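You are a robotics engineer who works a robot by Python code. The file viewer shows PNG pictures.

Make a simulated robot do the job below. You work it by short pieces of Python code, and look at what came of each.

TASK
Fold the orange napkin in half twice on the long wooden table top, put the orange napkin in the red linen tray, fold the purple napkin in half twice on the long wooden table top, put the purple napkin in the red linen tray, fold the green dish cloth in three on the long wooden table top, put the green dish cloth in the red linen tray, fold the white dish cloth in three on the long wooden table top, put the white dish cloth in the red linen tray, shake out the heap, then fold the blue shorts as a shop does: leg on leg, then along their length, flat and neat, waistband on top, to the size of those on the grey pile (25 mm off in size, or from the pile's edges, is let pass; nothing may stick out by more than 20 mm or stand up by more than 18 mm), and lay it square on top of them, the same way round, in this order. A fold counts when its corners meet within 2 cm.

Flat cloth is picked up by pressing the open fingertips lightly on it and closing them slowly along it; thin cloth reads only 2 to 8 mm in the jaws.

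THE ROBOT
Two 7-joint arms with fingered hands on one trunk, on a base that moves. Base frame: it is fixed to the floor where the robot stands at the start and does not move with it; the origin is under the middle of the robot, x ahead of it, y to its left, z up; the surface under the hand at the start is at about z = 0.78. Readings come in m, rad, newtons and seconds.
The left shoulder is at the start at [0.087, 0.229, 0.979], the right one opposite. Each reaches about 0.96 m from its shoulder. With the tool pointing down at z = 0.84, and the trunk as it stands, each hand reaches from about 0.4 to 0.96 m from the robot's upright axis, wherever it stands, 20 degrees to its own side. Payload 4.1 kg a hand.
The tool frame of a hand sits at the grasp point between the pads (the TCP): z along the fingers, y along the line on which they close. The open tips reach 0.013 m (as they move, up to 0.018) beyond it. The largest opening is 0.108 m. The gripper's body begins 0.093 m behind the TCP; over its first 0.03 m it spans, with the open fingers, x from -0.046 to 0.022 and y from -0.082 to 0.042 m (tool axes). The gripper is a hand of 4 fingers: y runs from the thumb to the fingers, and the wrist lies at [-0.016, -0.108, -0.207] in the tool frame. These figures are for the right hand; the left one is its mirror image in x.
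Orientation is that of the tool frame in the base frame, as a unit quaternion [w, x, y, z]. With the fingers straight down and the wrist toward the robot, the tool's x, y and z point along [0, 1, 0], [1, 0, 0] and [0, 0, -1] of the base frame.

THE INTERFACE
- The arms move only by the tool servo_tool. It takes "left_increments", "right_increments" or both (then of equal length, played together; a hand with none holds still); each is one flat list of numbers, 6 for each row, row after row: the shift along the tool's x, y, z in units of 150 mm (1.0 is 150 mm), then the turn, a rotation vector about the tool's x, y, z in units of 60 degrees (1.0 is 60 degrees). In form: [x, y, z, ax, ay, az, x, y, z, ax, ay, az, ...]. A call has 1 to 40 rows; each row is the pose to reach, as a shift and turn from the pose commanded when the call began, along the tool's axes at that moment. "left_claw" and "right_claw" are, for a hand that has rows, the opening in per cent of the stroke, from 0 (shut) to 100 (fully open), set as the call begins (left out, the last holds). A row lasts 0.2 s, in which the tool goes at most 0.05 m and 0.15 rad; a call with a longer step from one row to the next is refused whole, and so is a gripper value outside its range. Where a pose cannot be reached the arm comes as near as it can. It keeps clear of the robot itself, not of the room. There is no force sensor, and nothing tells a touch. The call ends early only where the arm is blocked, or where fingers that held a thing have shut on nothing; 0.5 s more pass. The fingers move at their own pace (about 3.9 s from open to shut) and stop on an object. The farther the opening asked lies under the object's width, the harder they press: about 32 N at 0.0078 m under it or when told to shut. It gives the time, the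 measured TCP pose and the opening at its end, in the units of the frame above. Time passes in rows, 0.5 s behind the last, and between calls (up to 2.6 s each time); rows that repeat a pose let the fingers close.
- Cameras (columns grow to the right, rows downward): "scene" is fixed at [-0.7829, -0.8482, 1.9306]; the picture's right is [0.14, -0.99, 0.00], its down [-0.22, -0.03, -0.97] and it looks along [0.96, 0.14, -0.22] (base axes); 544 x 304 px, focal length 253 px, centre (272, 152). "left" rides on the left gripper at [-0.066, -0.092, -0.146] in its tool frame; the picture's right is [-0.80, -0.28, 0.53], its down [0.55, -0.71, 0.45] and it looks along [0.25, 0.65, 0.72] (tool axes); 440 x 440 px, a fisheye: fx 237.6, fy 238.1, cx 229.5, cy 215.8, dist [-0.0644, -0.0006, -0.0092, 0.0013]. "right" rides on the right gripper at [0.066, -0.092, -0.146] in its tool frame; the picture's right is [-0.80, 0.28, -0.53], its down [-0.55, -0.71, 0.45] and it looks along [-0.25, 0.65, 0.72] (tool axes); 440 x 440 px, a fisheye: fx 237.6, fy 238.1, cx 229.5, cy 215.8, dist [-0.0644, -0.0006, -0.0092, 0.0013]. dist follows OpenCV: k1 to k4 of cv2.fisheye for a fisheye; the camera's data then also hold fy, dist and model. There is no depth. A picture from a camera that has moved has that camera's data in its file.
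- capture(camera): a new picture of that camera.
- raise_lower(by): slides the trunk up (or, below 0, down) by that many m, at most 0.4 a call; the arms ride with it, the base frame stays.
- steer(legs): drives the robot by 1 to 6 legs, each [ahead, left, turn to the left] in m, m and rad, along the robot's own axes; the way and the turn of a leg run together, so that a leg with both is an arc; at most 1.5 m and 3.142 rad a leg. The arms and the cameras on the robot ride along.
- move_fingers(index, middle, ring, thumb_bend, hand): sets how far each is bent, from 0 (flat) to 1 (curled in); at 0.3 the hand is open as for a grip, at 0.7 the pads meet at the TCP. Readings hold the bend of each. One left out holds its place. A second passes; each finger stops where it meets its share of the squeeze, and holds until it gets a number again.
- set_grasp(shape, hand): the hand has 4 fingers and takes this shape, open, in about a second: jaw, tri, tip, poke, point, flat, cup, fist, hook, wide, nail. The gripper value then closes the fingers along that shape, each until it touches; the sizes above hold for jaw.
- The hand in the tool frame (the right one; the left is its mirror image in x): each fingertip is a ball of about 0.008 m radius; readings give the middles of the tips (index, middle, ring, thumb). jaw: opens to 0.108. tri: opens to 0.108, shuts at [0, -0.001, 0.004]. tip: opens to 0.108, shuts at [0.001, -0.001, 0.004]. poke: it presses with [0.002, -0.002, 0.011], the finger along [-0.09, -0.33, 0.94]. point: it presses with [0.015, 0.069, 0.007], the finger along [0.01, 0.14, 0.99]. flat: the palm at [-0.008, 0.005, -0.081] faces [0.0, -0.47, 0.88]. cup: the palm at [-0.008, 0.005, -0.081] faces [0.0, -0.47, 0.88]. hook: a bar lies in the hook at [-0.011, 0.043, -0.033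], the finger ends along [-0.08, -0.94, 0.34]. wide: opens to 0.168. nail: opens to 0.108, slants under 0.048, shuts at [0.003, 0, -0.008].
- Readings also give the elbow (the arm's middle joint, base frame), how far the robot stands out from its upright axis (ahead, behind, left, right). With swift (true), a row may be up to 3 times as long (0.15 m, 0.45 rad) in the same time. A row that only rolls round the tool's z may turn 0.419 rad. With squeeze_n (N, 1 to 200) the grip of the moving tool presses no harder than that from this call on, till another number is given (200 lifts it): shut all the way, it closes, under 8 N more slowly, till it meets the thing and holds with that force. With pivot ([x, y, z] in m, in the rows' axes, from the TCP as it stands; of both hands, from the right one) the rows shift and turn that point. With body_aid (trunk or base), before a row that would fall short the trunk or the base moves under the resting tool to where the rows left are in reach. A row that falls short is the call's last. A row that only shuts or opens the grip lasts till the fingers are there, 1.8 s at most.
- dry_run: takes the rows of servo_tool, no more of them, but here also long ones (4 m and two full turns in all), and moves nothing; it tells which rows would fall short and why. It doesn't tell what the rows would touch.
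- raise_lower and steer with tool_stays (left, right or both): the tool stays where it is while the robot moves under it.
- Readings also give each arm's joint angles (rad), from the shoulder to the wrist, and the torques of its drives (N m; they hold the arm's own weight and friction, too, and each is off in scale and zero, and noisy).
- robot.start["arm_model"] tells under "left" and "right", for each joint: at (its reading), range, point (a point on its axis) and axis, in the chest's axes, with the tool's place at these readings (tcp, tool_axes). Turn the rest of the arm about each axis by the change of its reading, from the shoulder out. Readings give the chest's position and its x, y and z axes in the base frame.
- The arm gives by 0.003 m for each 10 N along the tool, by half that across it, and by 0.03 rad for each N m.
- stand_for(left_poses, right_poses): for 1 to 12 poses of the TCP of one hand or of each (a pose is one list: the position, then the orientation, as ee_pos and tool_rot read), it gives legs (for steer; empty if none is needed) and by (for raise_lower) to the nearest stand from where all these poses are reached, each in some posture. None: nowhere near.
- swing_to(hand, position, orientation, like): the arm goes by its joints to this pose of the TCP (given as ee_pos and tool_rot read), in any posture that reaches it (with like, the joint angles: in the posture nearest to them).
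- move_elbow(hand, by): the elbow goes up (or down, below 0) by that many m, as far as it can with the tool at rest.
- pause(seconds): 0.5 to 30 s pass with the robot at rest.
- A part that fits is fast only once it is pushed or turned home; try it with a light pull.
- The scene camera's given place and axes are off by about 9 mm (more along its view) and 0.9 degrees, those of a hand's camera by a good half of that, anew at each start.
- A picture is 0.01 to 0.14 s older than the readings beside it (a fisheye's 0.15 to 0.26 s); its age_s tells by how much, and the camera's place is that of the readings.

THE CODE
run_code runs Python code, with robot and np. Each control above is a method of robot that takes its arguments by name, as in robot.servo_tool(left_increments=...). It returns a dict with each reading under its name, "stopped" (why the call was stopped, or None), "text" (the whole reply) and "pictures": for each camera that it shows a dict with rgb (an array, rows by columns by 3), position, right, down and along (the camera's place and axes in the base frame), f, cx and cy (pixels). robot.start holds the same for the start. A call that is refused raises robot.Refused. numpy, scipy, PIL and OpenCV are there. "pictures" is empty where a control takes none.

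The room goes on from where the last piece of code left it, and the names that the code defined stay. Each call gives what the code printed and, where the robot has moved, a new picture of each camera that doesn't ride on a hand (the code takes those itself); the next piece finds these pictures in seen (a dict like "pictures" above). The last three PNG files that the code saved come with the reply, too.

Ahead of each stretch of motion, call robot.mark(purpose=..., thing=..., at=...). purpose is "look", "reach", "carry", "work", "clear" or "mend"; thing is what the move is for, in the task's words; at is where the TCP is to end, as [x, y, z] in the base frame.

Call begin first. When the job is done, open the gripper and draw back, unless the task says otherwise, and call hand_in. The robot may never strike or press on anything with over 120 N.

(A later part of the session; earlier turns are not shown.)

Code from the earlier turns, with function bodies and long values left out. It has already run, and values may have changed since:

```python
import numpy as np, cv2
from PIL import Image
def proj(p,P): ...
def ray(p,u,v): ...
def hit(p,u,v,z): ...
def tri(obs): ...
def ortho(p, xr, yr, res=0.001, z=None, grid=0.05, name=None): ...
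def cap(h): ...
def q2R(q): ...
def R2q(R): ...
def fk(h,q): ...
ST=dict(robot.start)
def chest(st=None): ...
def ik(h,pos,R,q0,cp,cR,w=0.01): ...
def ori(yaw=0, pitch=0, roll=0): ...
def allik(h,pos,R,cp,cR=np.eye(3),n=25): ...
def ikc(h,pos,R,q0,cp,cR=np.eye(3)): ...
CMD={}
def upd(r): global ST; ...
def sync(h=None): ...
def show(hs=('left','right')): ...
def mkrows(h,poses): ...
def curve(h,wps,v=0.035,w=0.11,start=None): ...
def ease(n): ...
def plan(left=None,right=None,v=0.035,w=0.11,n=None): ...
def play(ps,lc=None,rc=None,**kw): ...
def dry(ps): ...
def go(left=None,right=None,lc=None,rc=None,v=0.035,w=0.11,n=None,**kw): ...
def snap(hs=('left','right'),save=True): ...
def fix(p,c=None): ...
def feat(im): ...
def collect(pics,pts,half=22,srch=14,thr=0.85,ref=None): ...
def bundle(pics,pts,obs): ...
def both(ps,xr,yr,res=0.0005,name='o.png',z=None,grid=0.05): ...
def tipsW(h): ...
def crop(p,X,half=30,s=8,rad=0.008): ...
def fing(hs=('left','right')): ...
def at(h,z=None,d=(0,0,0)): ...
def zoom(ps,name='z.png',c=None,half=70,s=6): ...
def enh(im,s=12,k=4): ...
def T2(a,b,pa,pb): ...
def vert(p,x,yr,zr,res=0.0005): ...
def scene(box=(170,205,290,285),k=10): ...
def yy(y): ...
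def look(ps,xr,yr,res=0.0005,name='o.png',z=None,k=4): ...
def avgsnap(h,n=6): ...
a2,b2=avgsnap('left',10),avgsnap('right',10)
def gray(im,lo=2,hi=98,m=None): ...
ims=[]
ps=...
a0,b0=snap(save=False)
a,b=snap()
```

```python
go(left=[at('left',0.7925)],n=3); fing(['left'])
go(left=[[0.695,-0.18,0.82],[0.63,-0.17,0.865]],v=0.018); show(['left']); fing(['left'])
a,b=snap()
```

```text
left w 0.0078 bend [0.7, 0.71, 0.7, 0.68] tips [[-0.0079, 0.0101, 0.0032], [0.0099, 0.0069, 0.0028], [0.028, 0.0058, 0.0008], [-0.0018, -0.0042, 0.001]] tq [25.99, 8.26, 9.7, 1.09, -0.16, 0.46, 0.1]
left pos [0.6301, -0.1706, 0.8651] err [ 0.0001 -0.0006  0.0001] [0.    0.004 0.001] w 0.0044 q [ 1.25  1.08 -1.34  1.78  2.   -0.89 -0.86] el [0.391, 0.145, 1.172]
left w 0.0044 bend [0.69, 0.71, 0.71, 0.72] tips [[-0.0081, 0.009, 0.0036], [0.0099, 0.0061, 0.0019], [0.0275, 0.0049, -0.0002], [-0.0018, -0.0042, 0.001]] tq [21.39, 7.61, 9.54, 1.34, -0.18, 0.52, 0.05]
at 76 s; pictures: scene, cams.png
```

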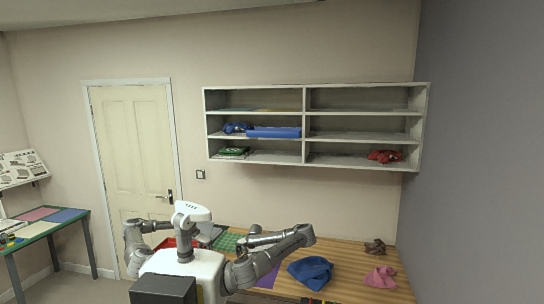

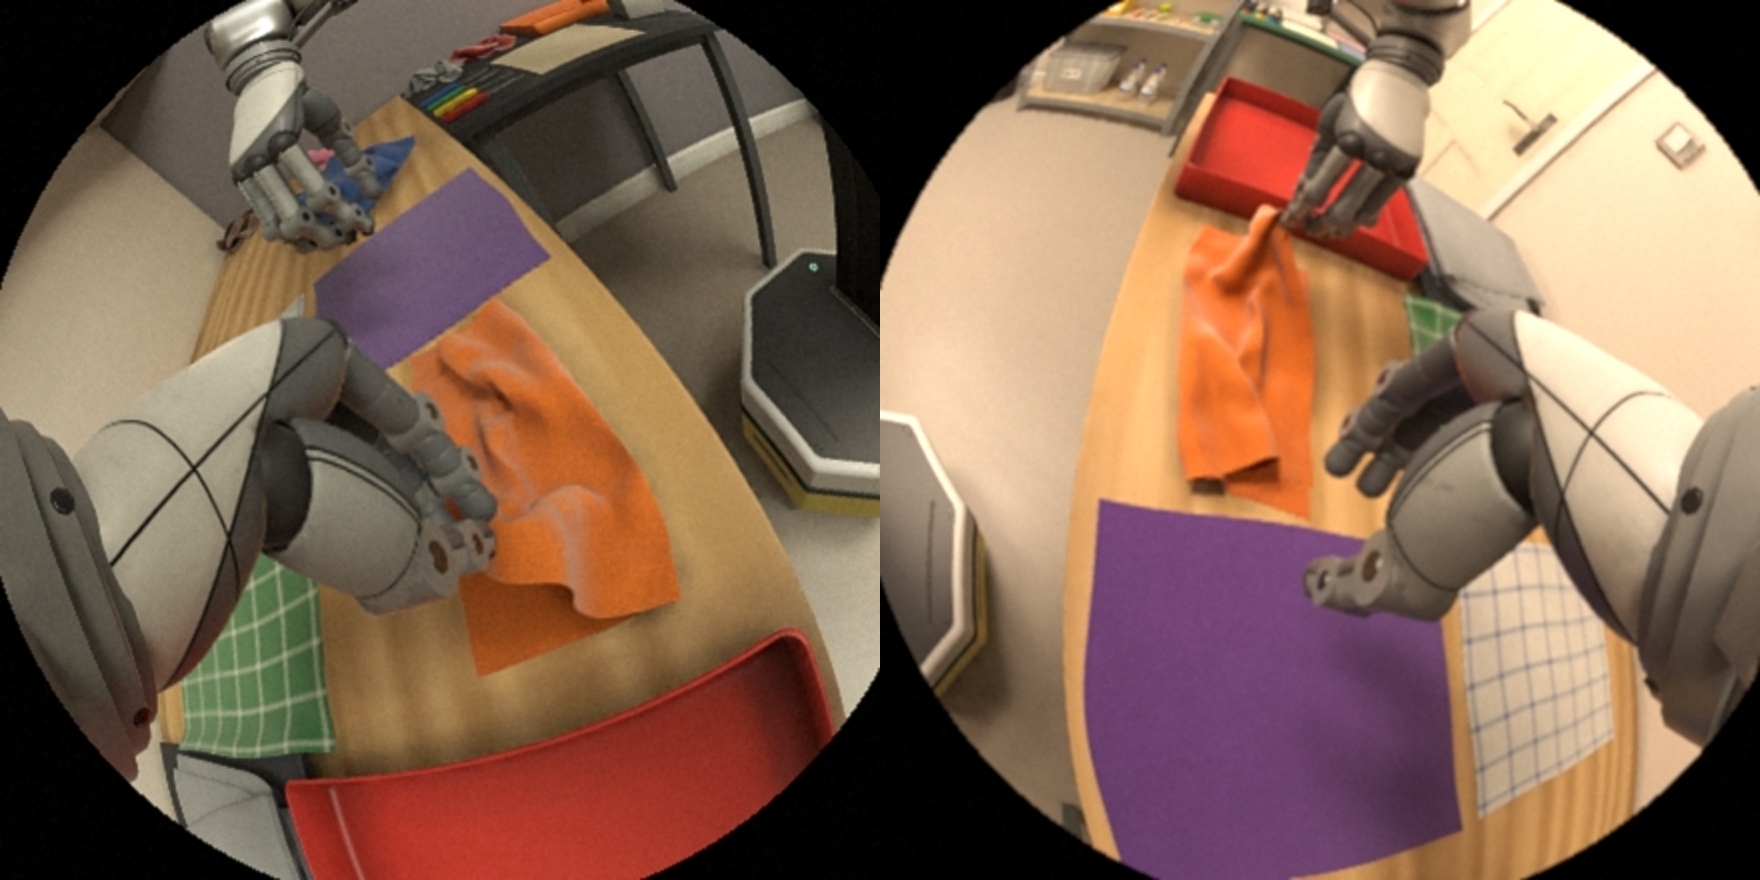

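```python
ps=plan(left=[[0.57,-0.165,0.86],[0.525,-0.165,0.825]],v=0.02); dry(ps); play(ps); show(['left'])
a0,b0=snap(save=False)
go(left=[at('left',d=(0,0,0.004))],n=3,lc=35)
go(left=[[0.55,-0.16,0.87],[0.66,-0.155,0.87]],right=[([0.655,-0.39,0.87],ori(82))],v=0.025,rc=28); show()
a,b=snap(); look([a,b],(0.44,0.84),(-0.46,-0.06))
```

```text
every row is in reach
left fingertips at the last pose, as now bent (base frame): [[0.517, -0.174, 0.822], [0.535, -0.172, 0.824], [0.553, -0.171, 0.826], [0.523, -0.161, 0.825]]
left pos [0.5248, -0.1651, 0.8255] err [-0.0002 -0.0001  0.0005] [0.    0.004 0.001] w 0.0044 q [ 1.18  1.23 -1.48  2.14  1.77 -0.66 -0.66] el [0.345, 0.187, 1.176]
left pos [0.6602, -0.1547, 0.8701] err [0.0002 0.0003 0.0001] [0.    0.004 0.001] w 0.0377 q [ 1.27  1.05 -1.33  1.65  2.07 -0.96 -0.96] el [0.4, 0.135, 1.173]
right pos [0.6548, -0.3903, 0.8697] err [-0.0002 -0.0003 -0.0003] [ 0.     0.004 -0.002] w 0.032 q [ 1.46  0.83 -1.57  1.77  1.79 -0.62 -0.35] el [0.454, -0.757, 1.198]
at 82 s; pictures: scene, cams.png, o.png
```

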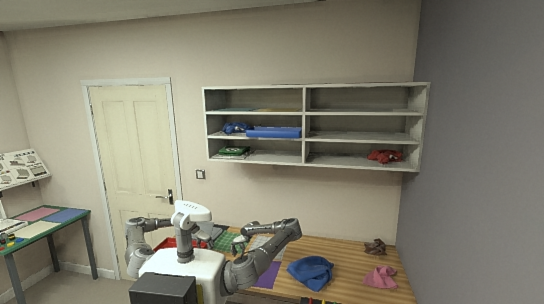

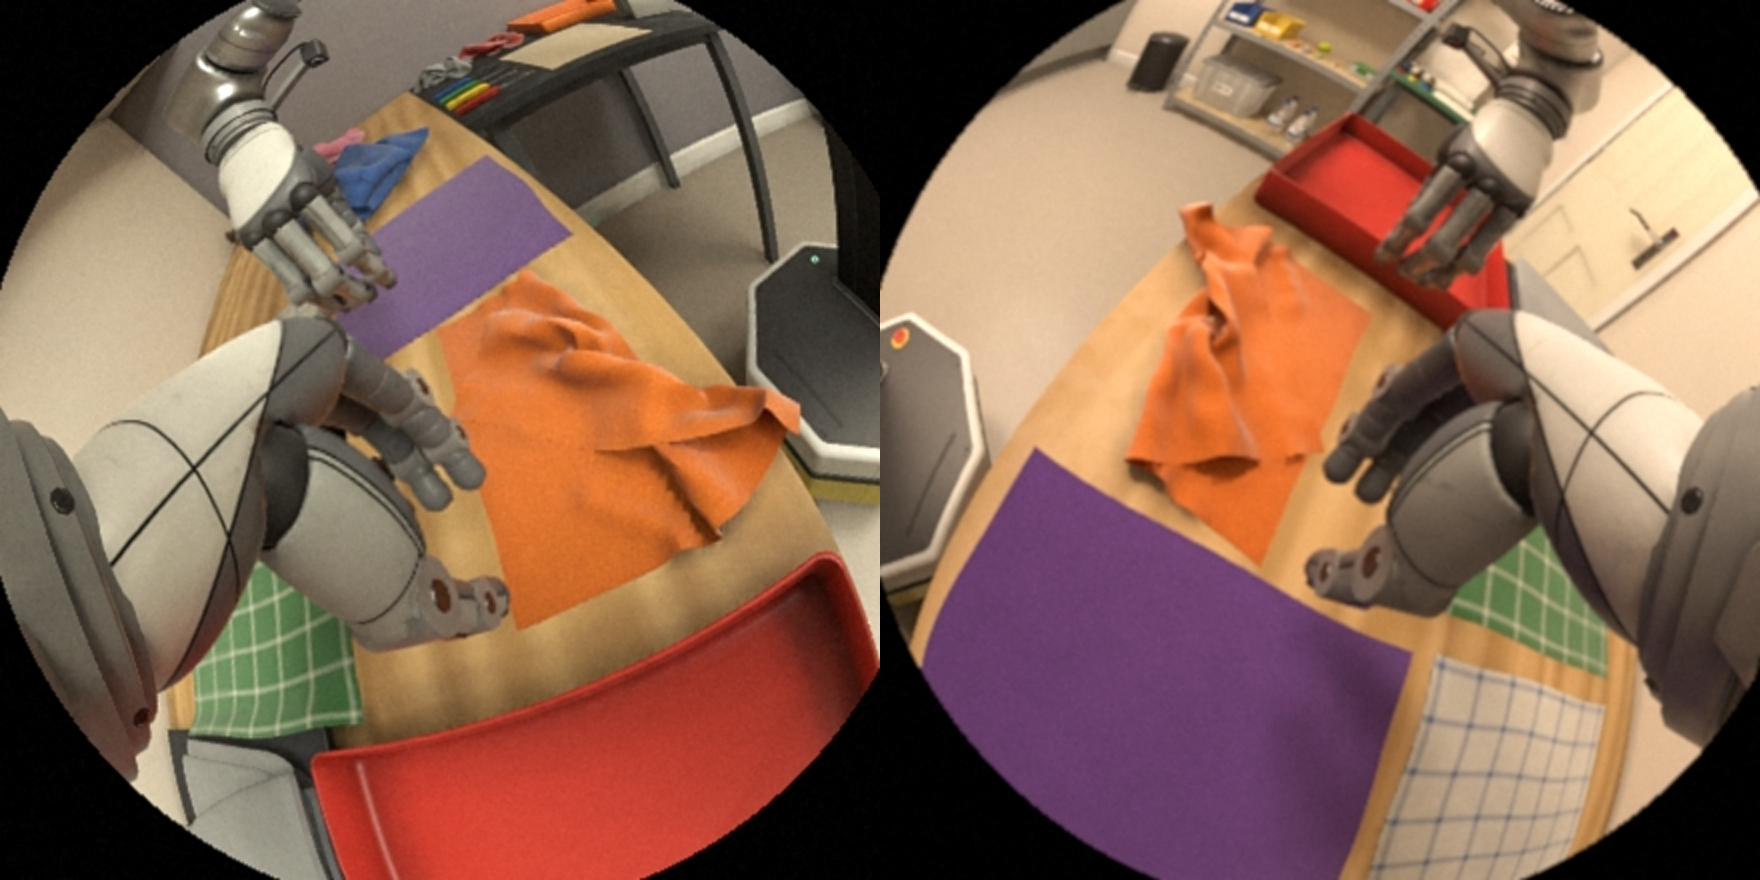

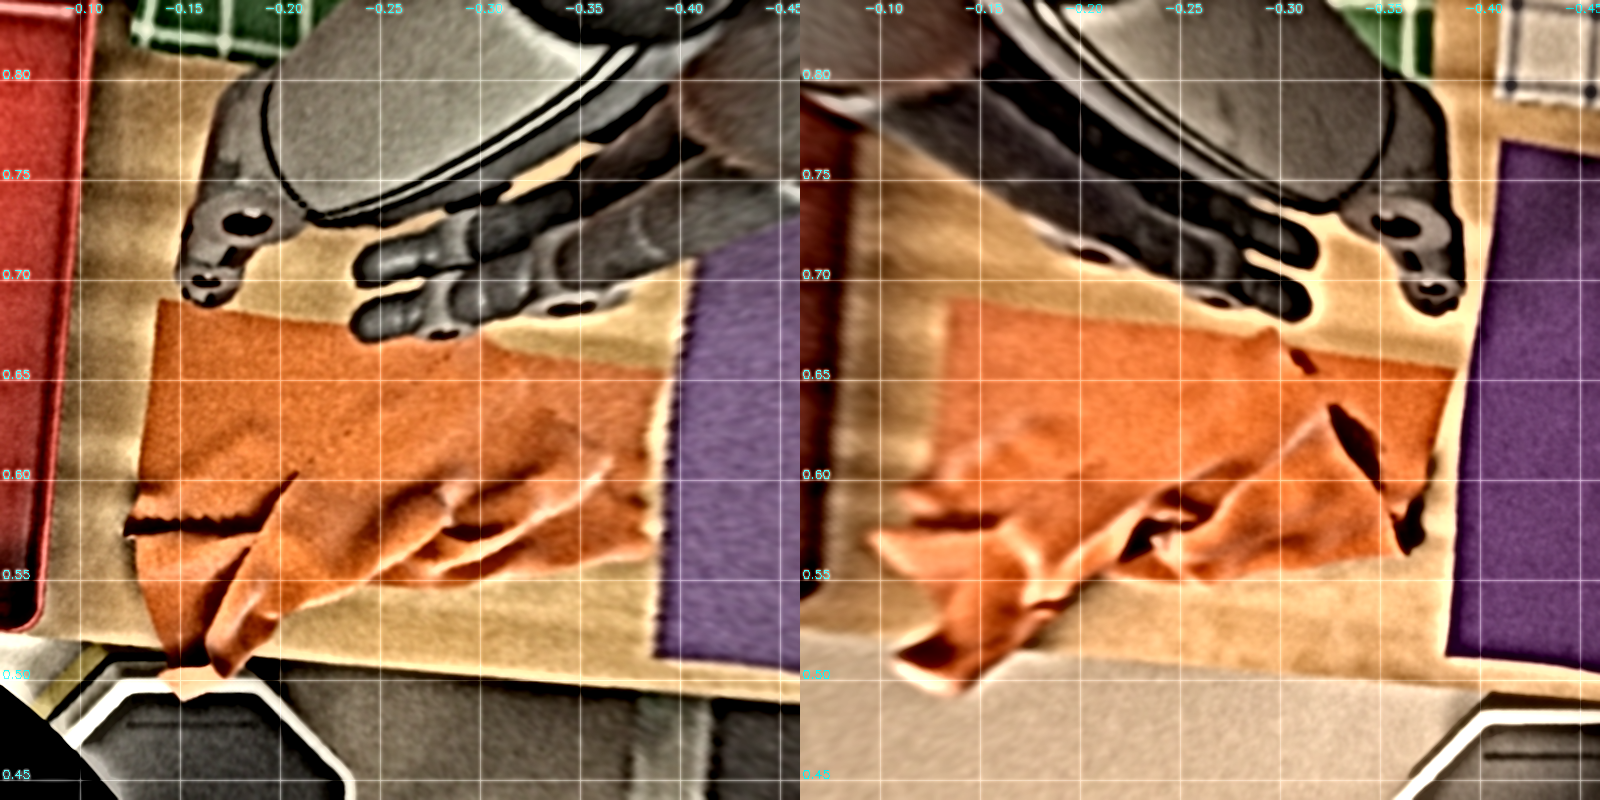

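```python
robot.mark(purpose='mend',thing='orange napkin',at=[0.678,-0.167,0.791])
go(left=[([0.677,-0.166,0.82],ori(-98)),[0.677,-0.166,0.7905]],right=[([0.648,-0.362,0.82],ori(82)),[0.648,-0.362,0.7905]],v=0.018,lc=27,rc=27); show()
a0,b0=snap(save=False)
go(left=[at('left',d=(-0.0015,-0.010,0))],right=[at('right',d=(0.0015,0.010,0))],n=6,lc=0,rc=0,squeeze_n=12); show(); fing()
a,b=snap(); zoom([a0,b0],'z0.png'); zoom([a,b])
```

```text
left pos [0.6765, -0.1664, 0.793] err [-0.0005 -0.0004  0.0025] [-0.003  0.008  0.004] w 0.0313 q [ 1.19  0.88 -1.33  1.42  2.08 -1.   -1.18] el [0.424, 0.096, 1.12]
right pos [0.6481, -0.3615, 0.7934] err [0.0001 0.0005 0.0029] [ 0.004 -0.002 -0.   ] w 0.0275 q [ 1.38  0.71 -1.66  1.69  1.66 -0.51 -0.3 ] el [0.467, -0.725, 1.152]
left pos [0.6754, -0.1757, 0.7931] err [-0.0001  0.0003  0.0026] [-0.003  0.008  0.004] w 0.0 q [ 1.19  0.87 -1.33  1.43  2.07 -0.99 -1.16] el [0.426, 0.093, 1.12]
right pos [0.6506, -0.3521, 0.7926] err [ 0.0011 -0.0001  0.0021] [ 0.004 -0.002 -0.002] w 0.0 q [ 1.38  0.69 -1.65  1.67  1.65 -0.51 -0.28] el [0.47, -0.717, 1.15]
left w 0.0 bend [0.7, 0.7, 0.71, 0.7] tips [[-0.0102, 0.0041, 0.0043], [0.0101, 0.0089, 0.0024], [0.0268, 0.0016, 0.0008], [-0.0022, -0.0026, 0.0034]] tq [22.73, 6.4, 7.41, 1.65, 0.12, 0.19, 0.05]
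right w 0.0 bend [0.68, 0.7, 0.71, 0.7] tips [[0.009, 0.0125, 0.0049], [-0.0092, 0.0069, 0.0041], [-0.0283, 0.005, 0.0003], [0.0017, -0.0013, 0.002]] tq [24.04, 4.6, 7.28, 4.26, -1.01, 0.21, -0.14]
at 87 s; pictures: scene, cams.png, z0.png, z.png
```

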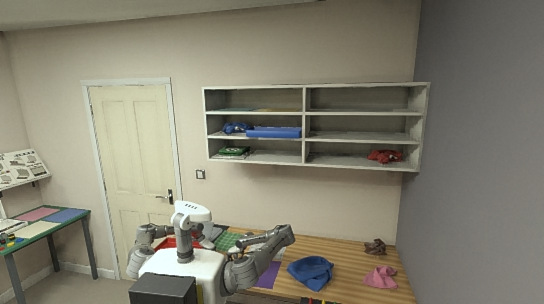

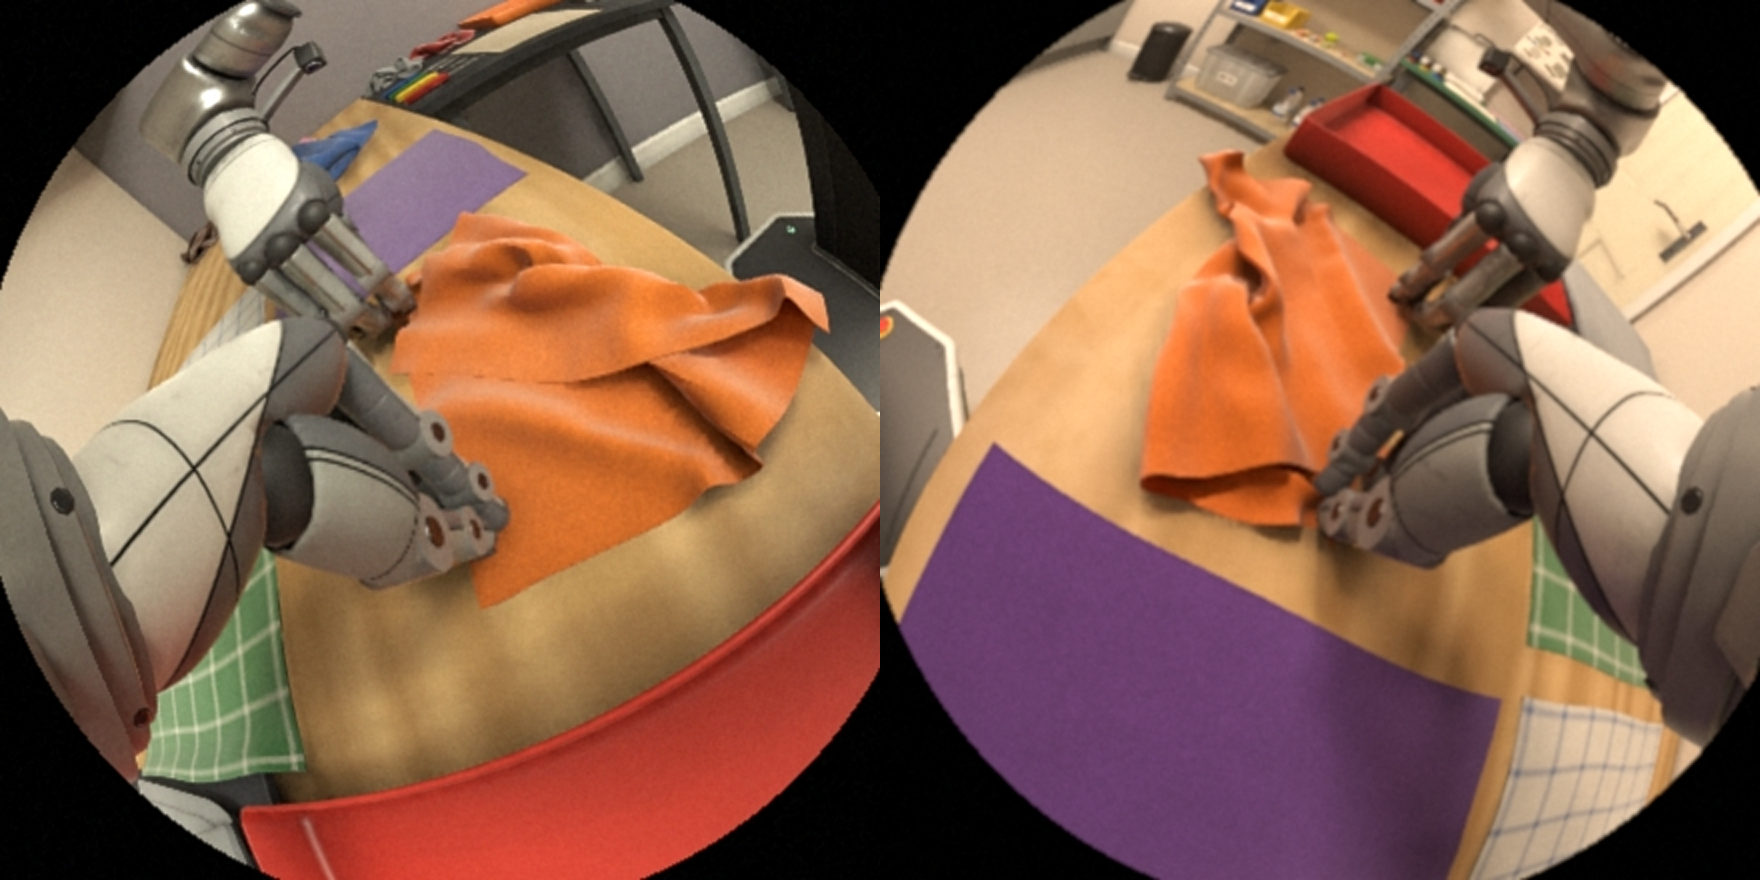

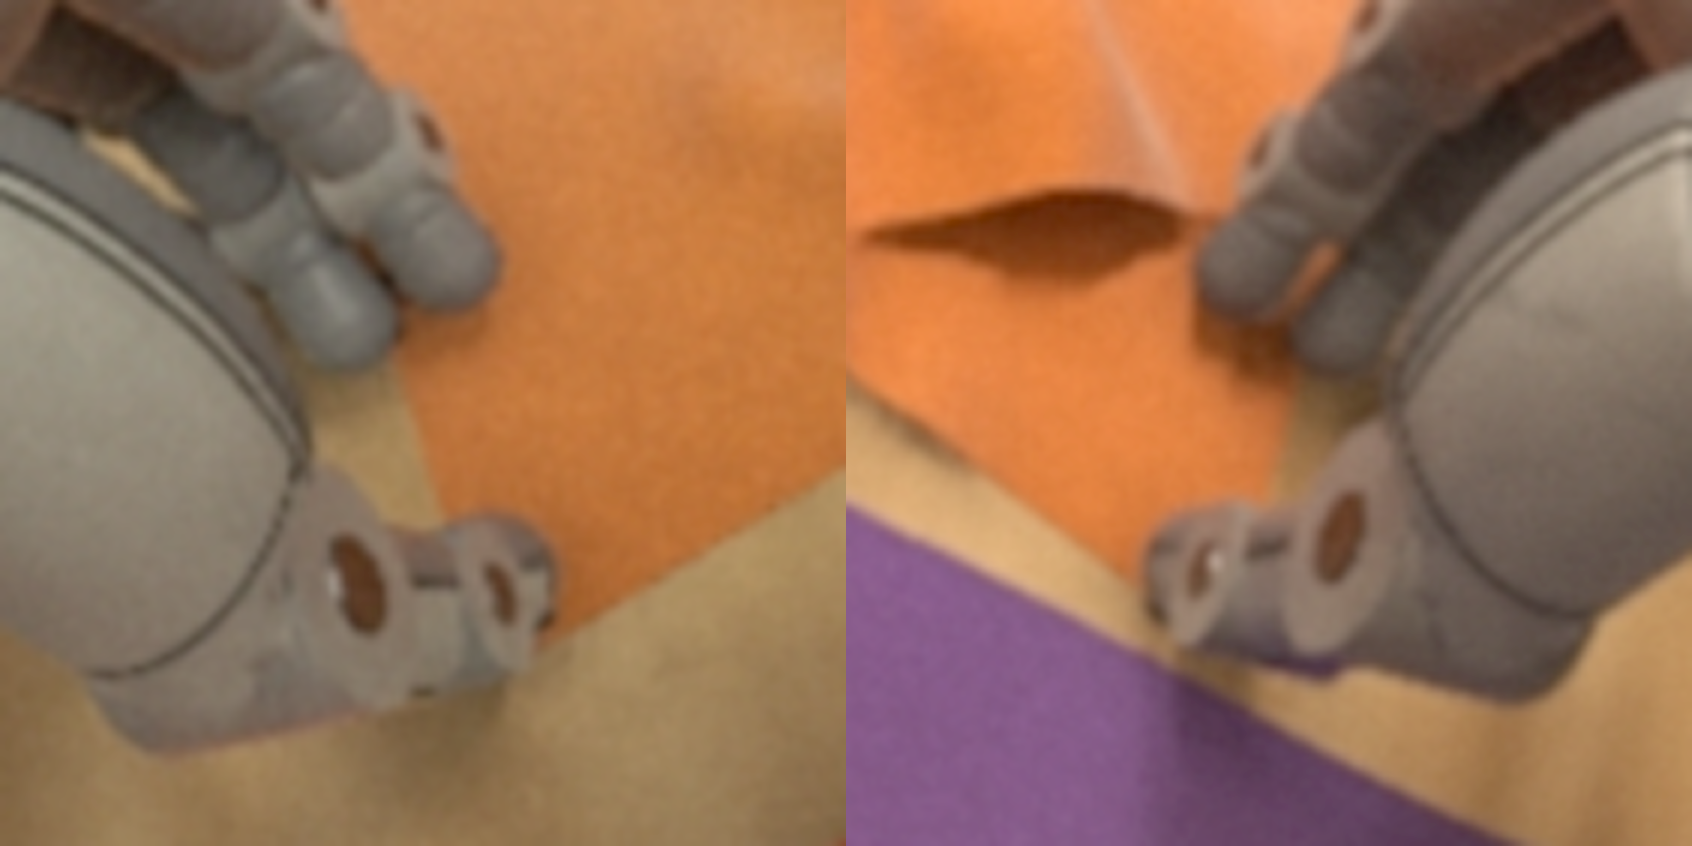

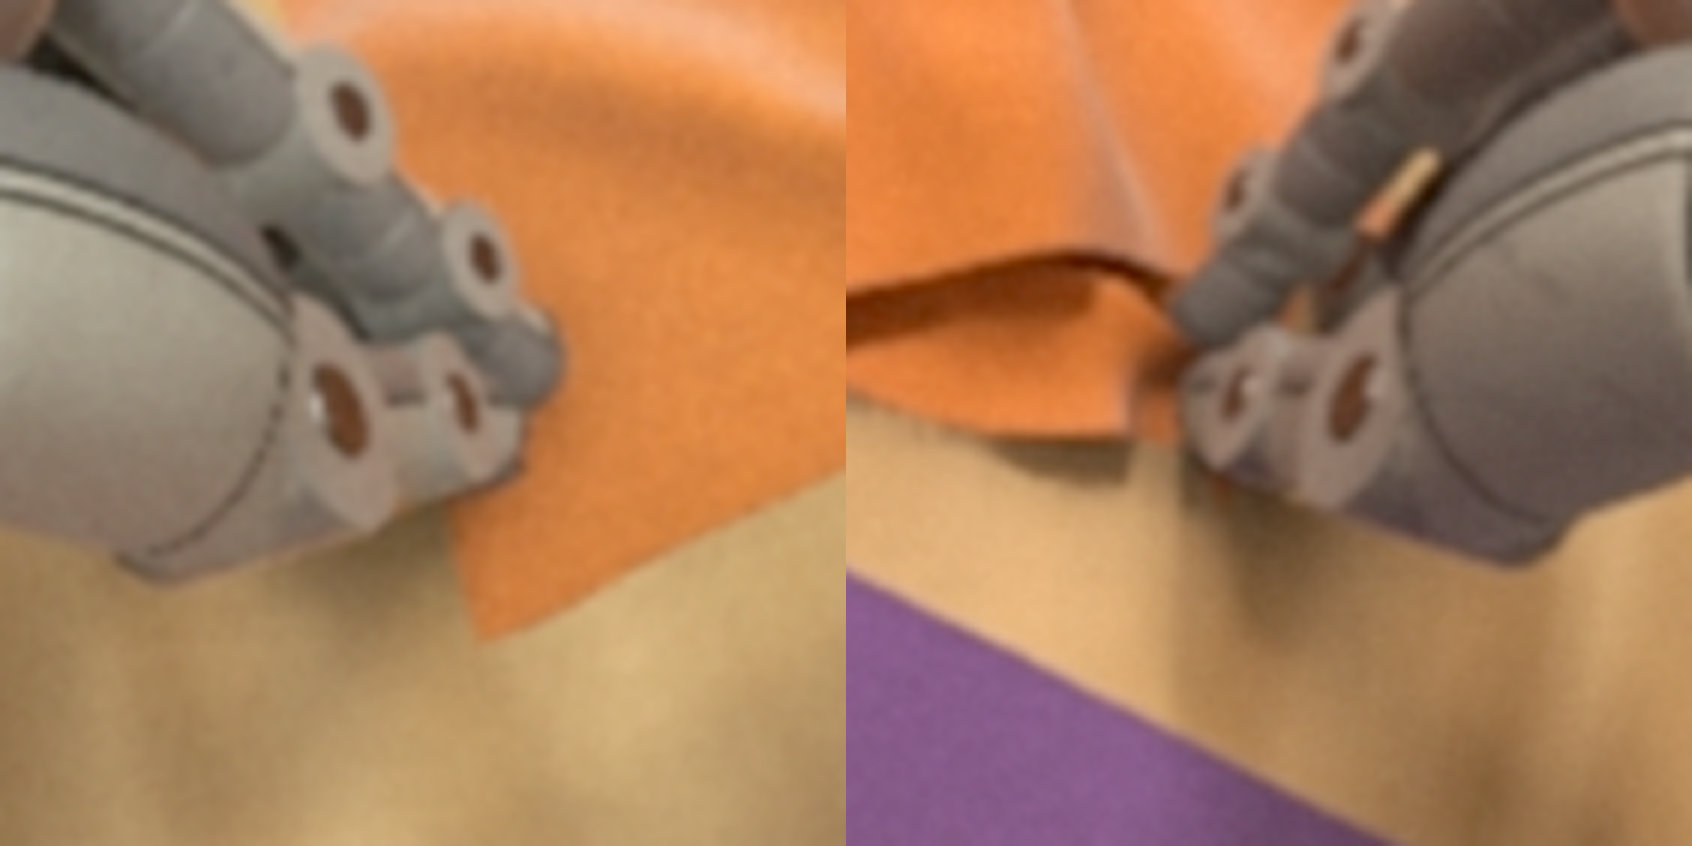

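```python
go(left=[at('left',0.801),([0.673,-0.172,0.803],ori(-98,3))],n=7,lc=33)
go(left=[[0.672,-0.173,0.7895]],v=0.008); show(['left']); fing(['left'])
a0,b0=snap(save=False)
go(left=[at('left')],n=7,lc=0,squeeze_n=15); show(); fing()
a,b=snap(); zoom([a0,a])
```

```text
left pos [0.6722, -0.1727, 0.7941] err [0.0002 0.0003 0.0046] [0.004 0.    0.005] w 0.0371 q [ 1.16  0.89 -1.29  1.43  2.1  -1.   -1.2 ] el [0.419, 0.101, 1.113]
left w 0.0371 bend [0.57, 0.57, 0.57, 0.56] tips [[-0.0088, 0.0263, 0.0046], [0.0087, 0.0249, 0.0044], [0.0283, 0.0261, -0.0005], [0.0019, -0.0261, 0.004]] tq [20.56, 5.61, 6.76, 1.37, -0.37, 0.62, -0.06]
left pos [0.6727, -0.172, 0.7942] err [0.0007 0.001  0.0047] [ 0.002 -0.002  0.003] w 0.0 q [ 1.16  0.89 -1.29  1.43  2.1  -1.   -1.2 ] el [0.419, 0.101, 1.113]
right pos [0.6505, -0.3519, 0.7927] err [0.001  0.0001 0.0022] [ 0.004 -0.004 -0.003] w 0.0 q [ 1.38  0.69 -1.65  1.67  1.65 -0.51 -0.28] el [0.47, -0.717, 1.15]
left w 0.0 bend [0.71, 0.72, 0.72, 0.7] tips [[-0.0057, 0.0015, 0.0037], [0.0103, -0.001, 0.004], [0.0273, 0.0004, 0.0001], [-0.001, -0.0071, 0.0039]] tq [19.38, 5.08, 6.69, 2.25, 0.26, 0.14, 0.15]
right w 0.0 bend [0.68, 0.7, 0.71, 0.7] tips [[0.009, 0.0125, 0.0049], [-0.0092, 0.0069, 0.0041], [-0.0283, 0.005, 0.0003], [0.0017, -0.0013, 0.002]] tq [25.13, 3.95, 7.57, 4.38, -0.8, 0.16, -0.09]
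at 94 s; pictures: scene, cams.png, z.png
```

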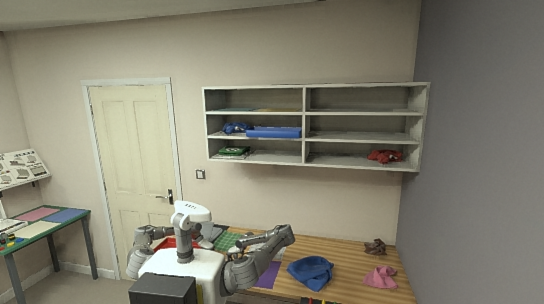

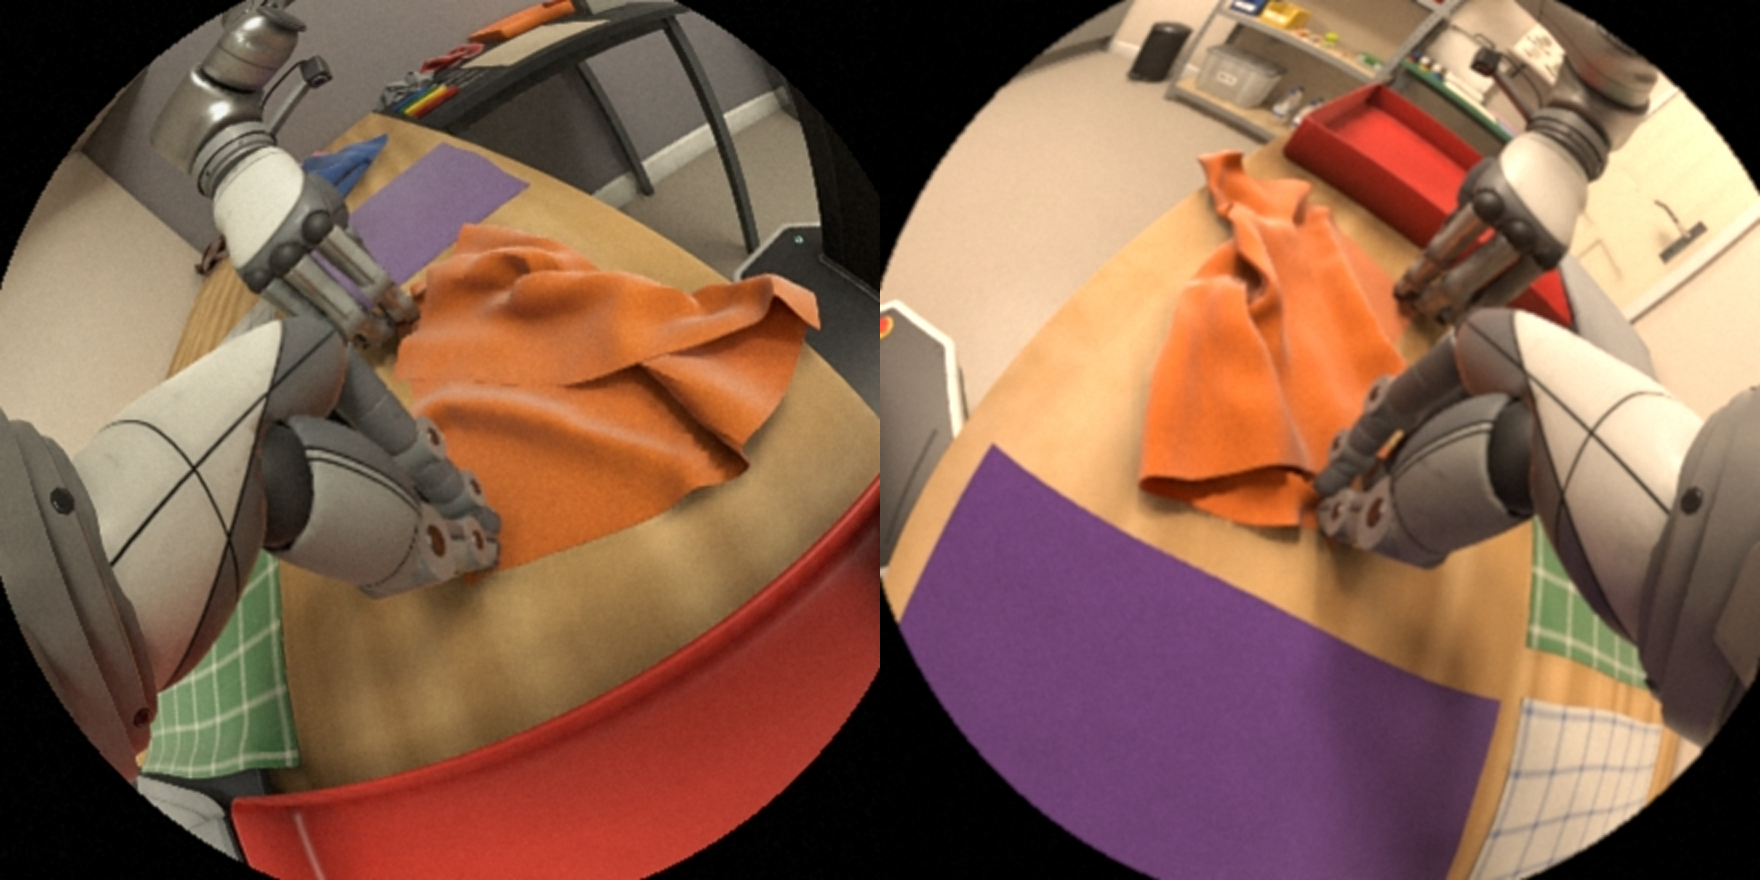

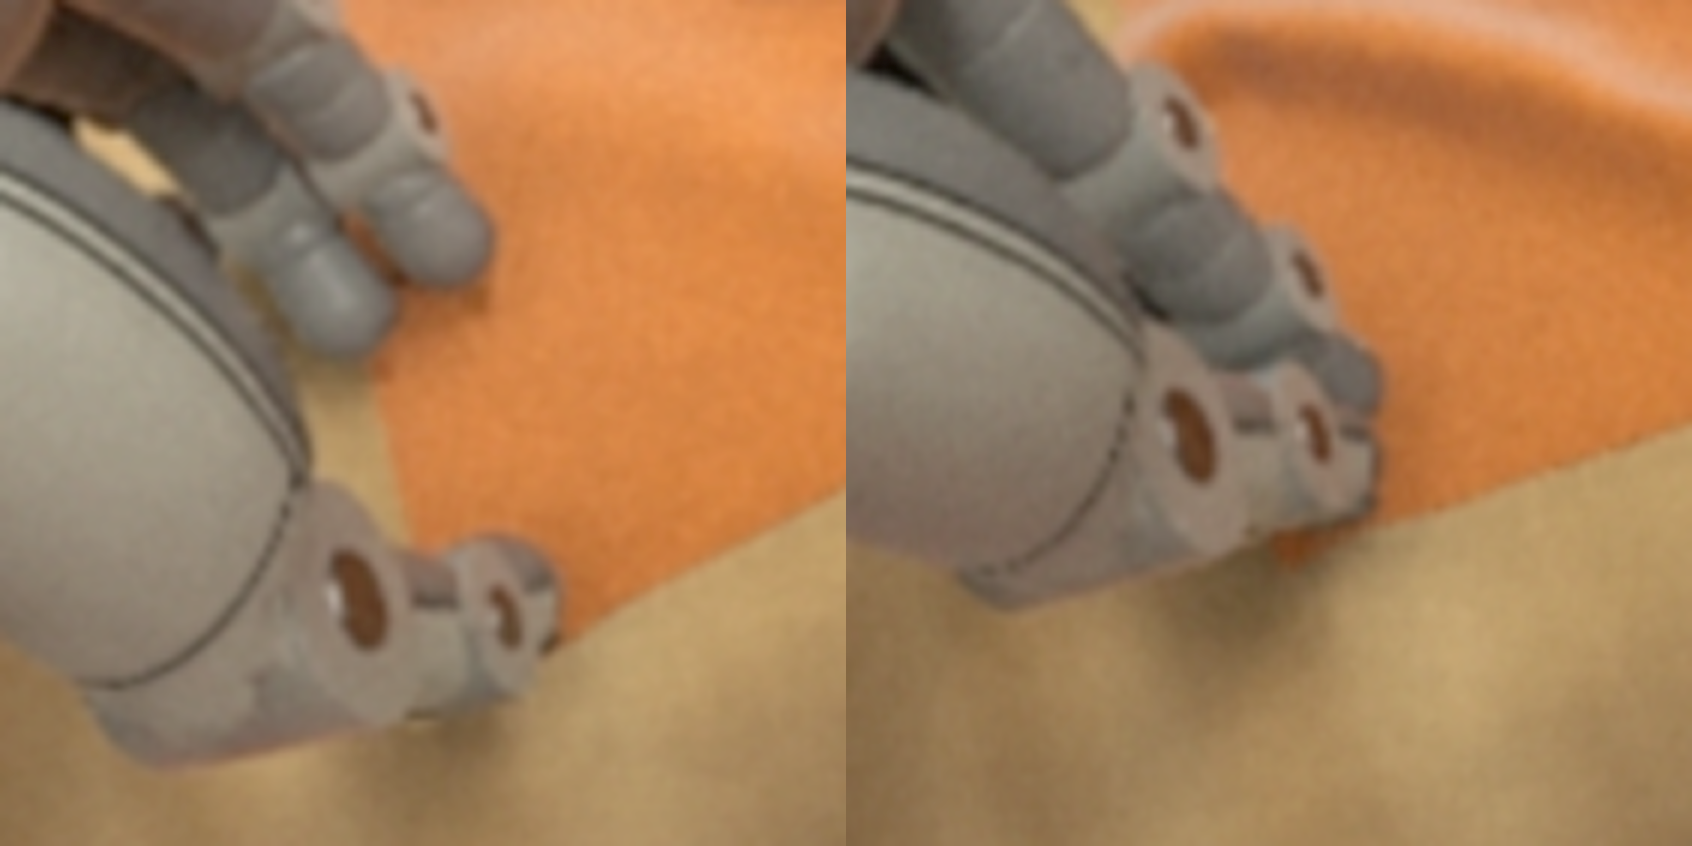

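```python
go(left=[at('left',d=(0,-0.004,0))],n=7,lc=40)
go(left=[(at('left',0.7875),ori(-98,0.8))],n=2); show(['left']); fing(['left'])
a0,b0=snap(save=False)
go(left=[at('left')],n=8,lc=0,squeeze_n=20); show(); fing()
a,b=snap(); zoom([a0,a])
```

```text
left pos [0.6731, -0.1758, 0.7931] err [0.0011 0.0012 0.0056] [ 0.006 -0.003  0.002] w 0.0422 q [ 1.18  0.88 -1.32  1.45  2.06 -0.99 -1.16] el [0.423, 0.096, 1.117]
left w 0.0422 bend [0.54, 0.54, 0.54, 0.55] tips [[-0.0078, 0.0303, 0.0042], [0.0096, 0.0301, 0.0046], [0.0276, 0.0287, -0.0001], [0.0023, -0.0278, 0.0034]] tq [19.64, 4.91, 6.22, 1.49, 0.23, 0.44, 0.0]
left pos [0.6723, -0.1773, 0.7941] err [ 0.0003 -0.0003  0.0066] [-0.002  0.003  0.006] w 0.0 q [ 1.18  0.88 -1.31  1.45  2.06 -0.99 -1.16] el [0.423, 0.096, 1.116]
right pos [0.6504, -0.352, 0.7927] err [0.0009 0.     0.0022] [ 0.004 -0.004 -0.003] w 0.0 q [ 1.38  0.69 -1.65  1.67  1.65 -0.51 -0.28] el [0.47, -0.717, 1.15]
left w 0.0 bend [0.7, 0.72, 0.71, 0.7] tips [[-0.0087, 0.0023, 0.004], [0.0108, -0.0009, 0.0047], [0.0272, 0.0002, 0.0006], [-0.0015, -0.0089, 0.0049]] tq [17.99, 5.72, 5.3, 1.47, -0.49, 0.19, -0.02]
right w 0.0 bend [0.68, 0.7, 0.71, 0.7] tips [[0.009, 0.0125, 0.0049], [-0.0092, 0.0069, 0.0041], [-0.0283, 0.005, 0.0003], [0.0017, -0.0013, 0.002]] tq [24.27, 4.57, 7.95, 4.25, -0.83, 0.17, -0.07]
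at 105 s; pictures: scene, cams.png, z.png
```

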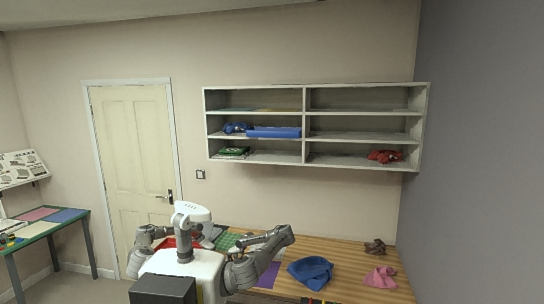

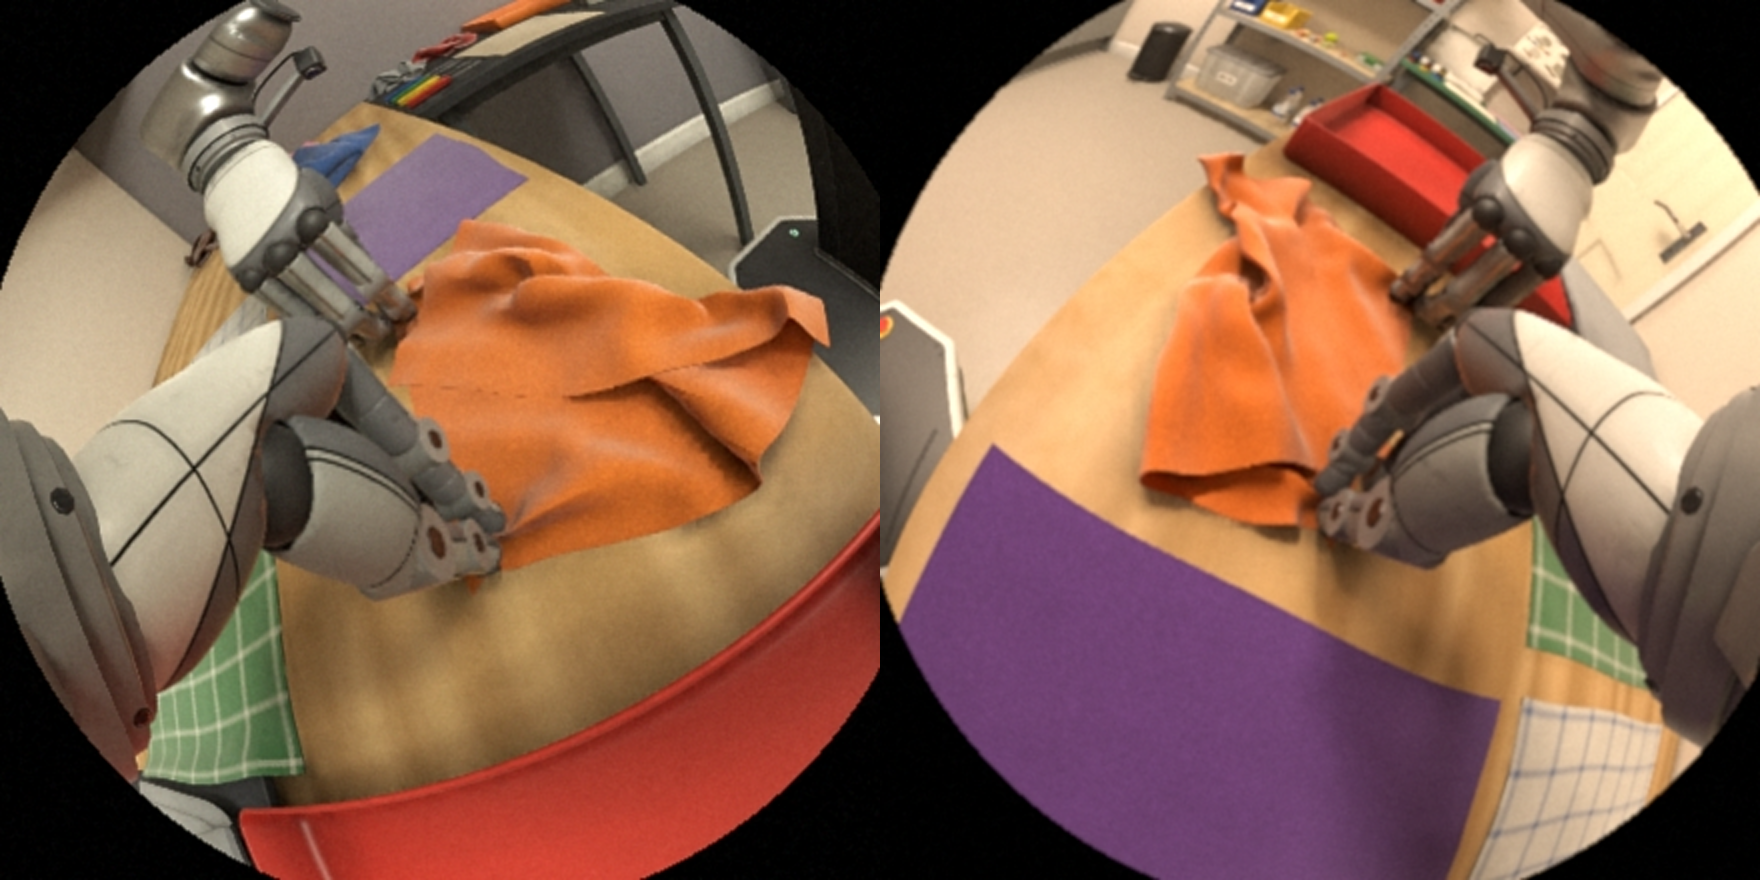

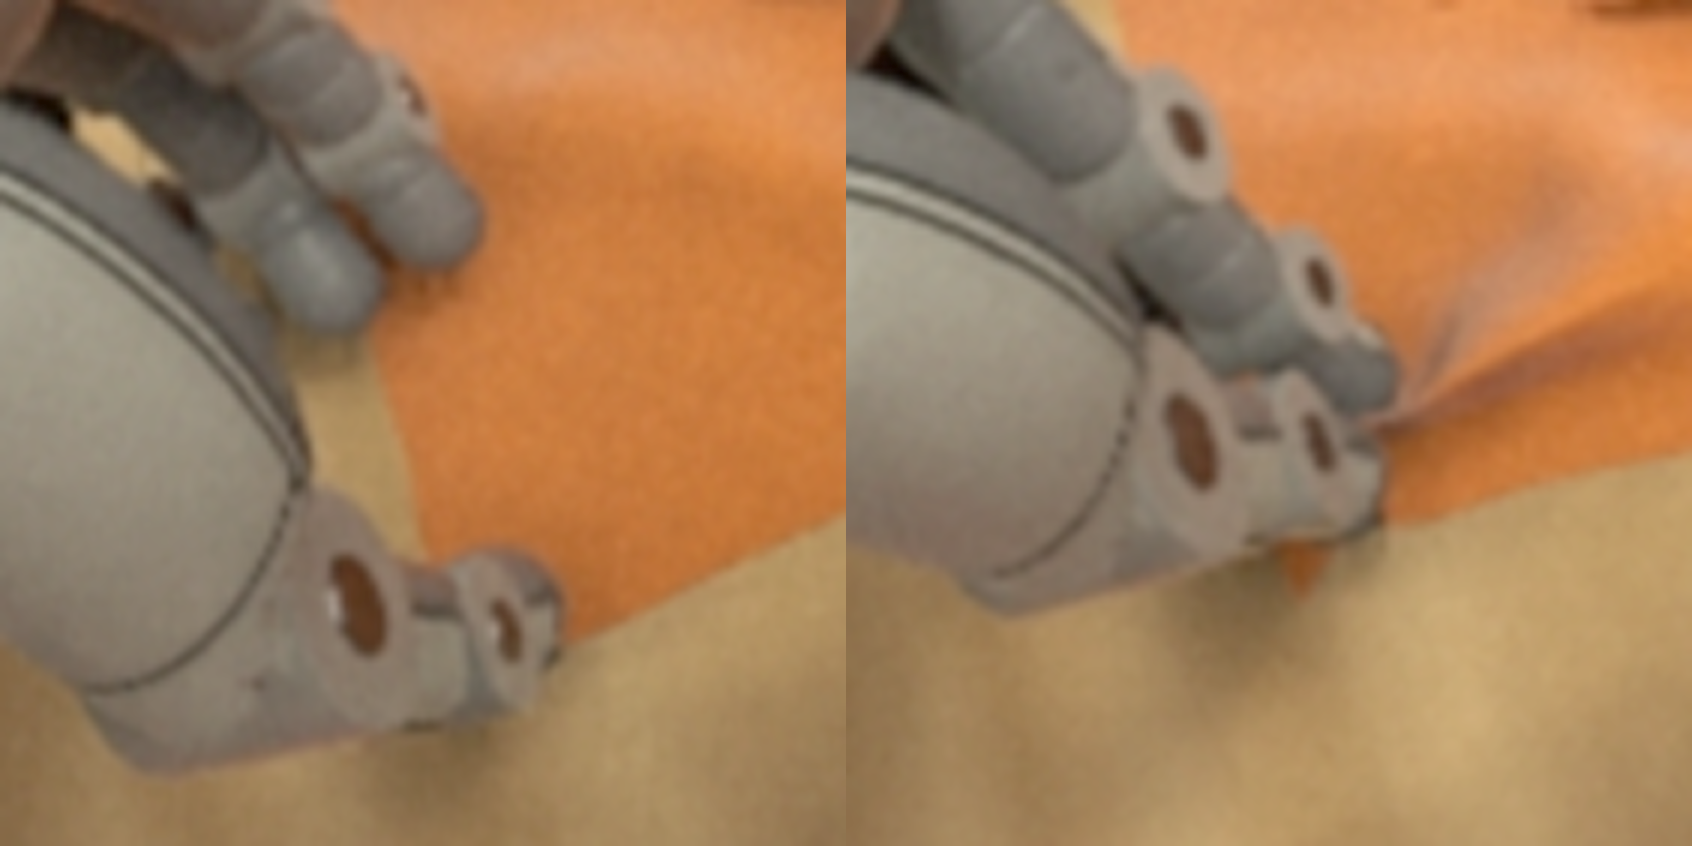

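```python
go(left=[([0.673,-0.173,0.82],ori(-96)),([0.675,-0.165,0.88],ori(-92))],right=[([0.654,-0.349,0.82],ori(84)),([0.67,-0.344,0.88],ori(88))],v=0.02); show(); fing()
a,b=snap()
```

```text
left pos [0.6757, -0.1651, 0.8806] err [ 0.0007 -0.0001  0.0006] [-0.006  0.008  0.001] w 0.0 q [ 1.3   1.01 -1.32  1.59  2.1  -0.98 -0.97] el [0.411, 0.122, 1.175]
right pos [0.6702, -0.3442, 0.8801] err [ 0.0002 -0.0002  0.0001] [ 0.002 -0.002 -0.005] w 0.0 q [ 1.47  0.71 -1.5   1.62  1.89 -0.73 -0.5 ] el [0.473, -0.713, 1.188]
left w 0.0 bend [0.7, 0.72, 0.71, 0.7] tips [[-0.0087, 0.0023, 0.004], [0.0108, -0.0009, 0.0047], [0.0272, 0.0002, 0.0006], [-0.0007, -0.0089, 0.0039]] tq [25.07, 8.11, 10.35, 0.37, -0.05, 0.42, 0.15]
right w 0.0 bend [0.67, 0.7, 0.71, 0.7] tips [[0.009, 0.0125, 0.0049], [-0.0092, 0.0069, 0.0041], [-0.0283, 0.005, 0.0003], [0.0017, -0.0013, 0.002]] tq [28.49, 5.67, 10.81, 2.85, -0.93, 0.59, -0.04]
at 108 s; pictures: scene, cams.png
```

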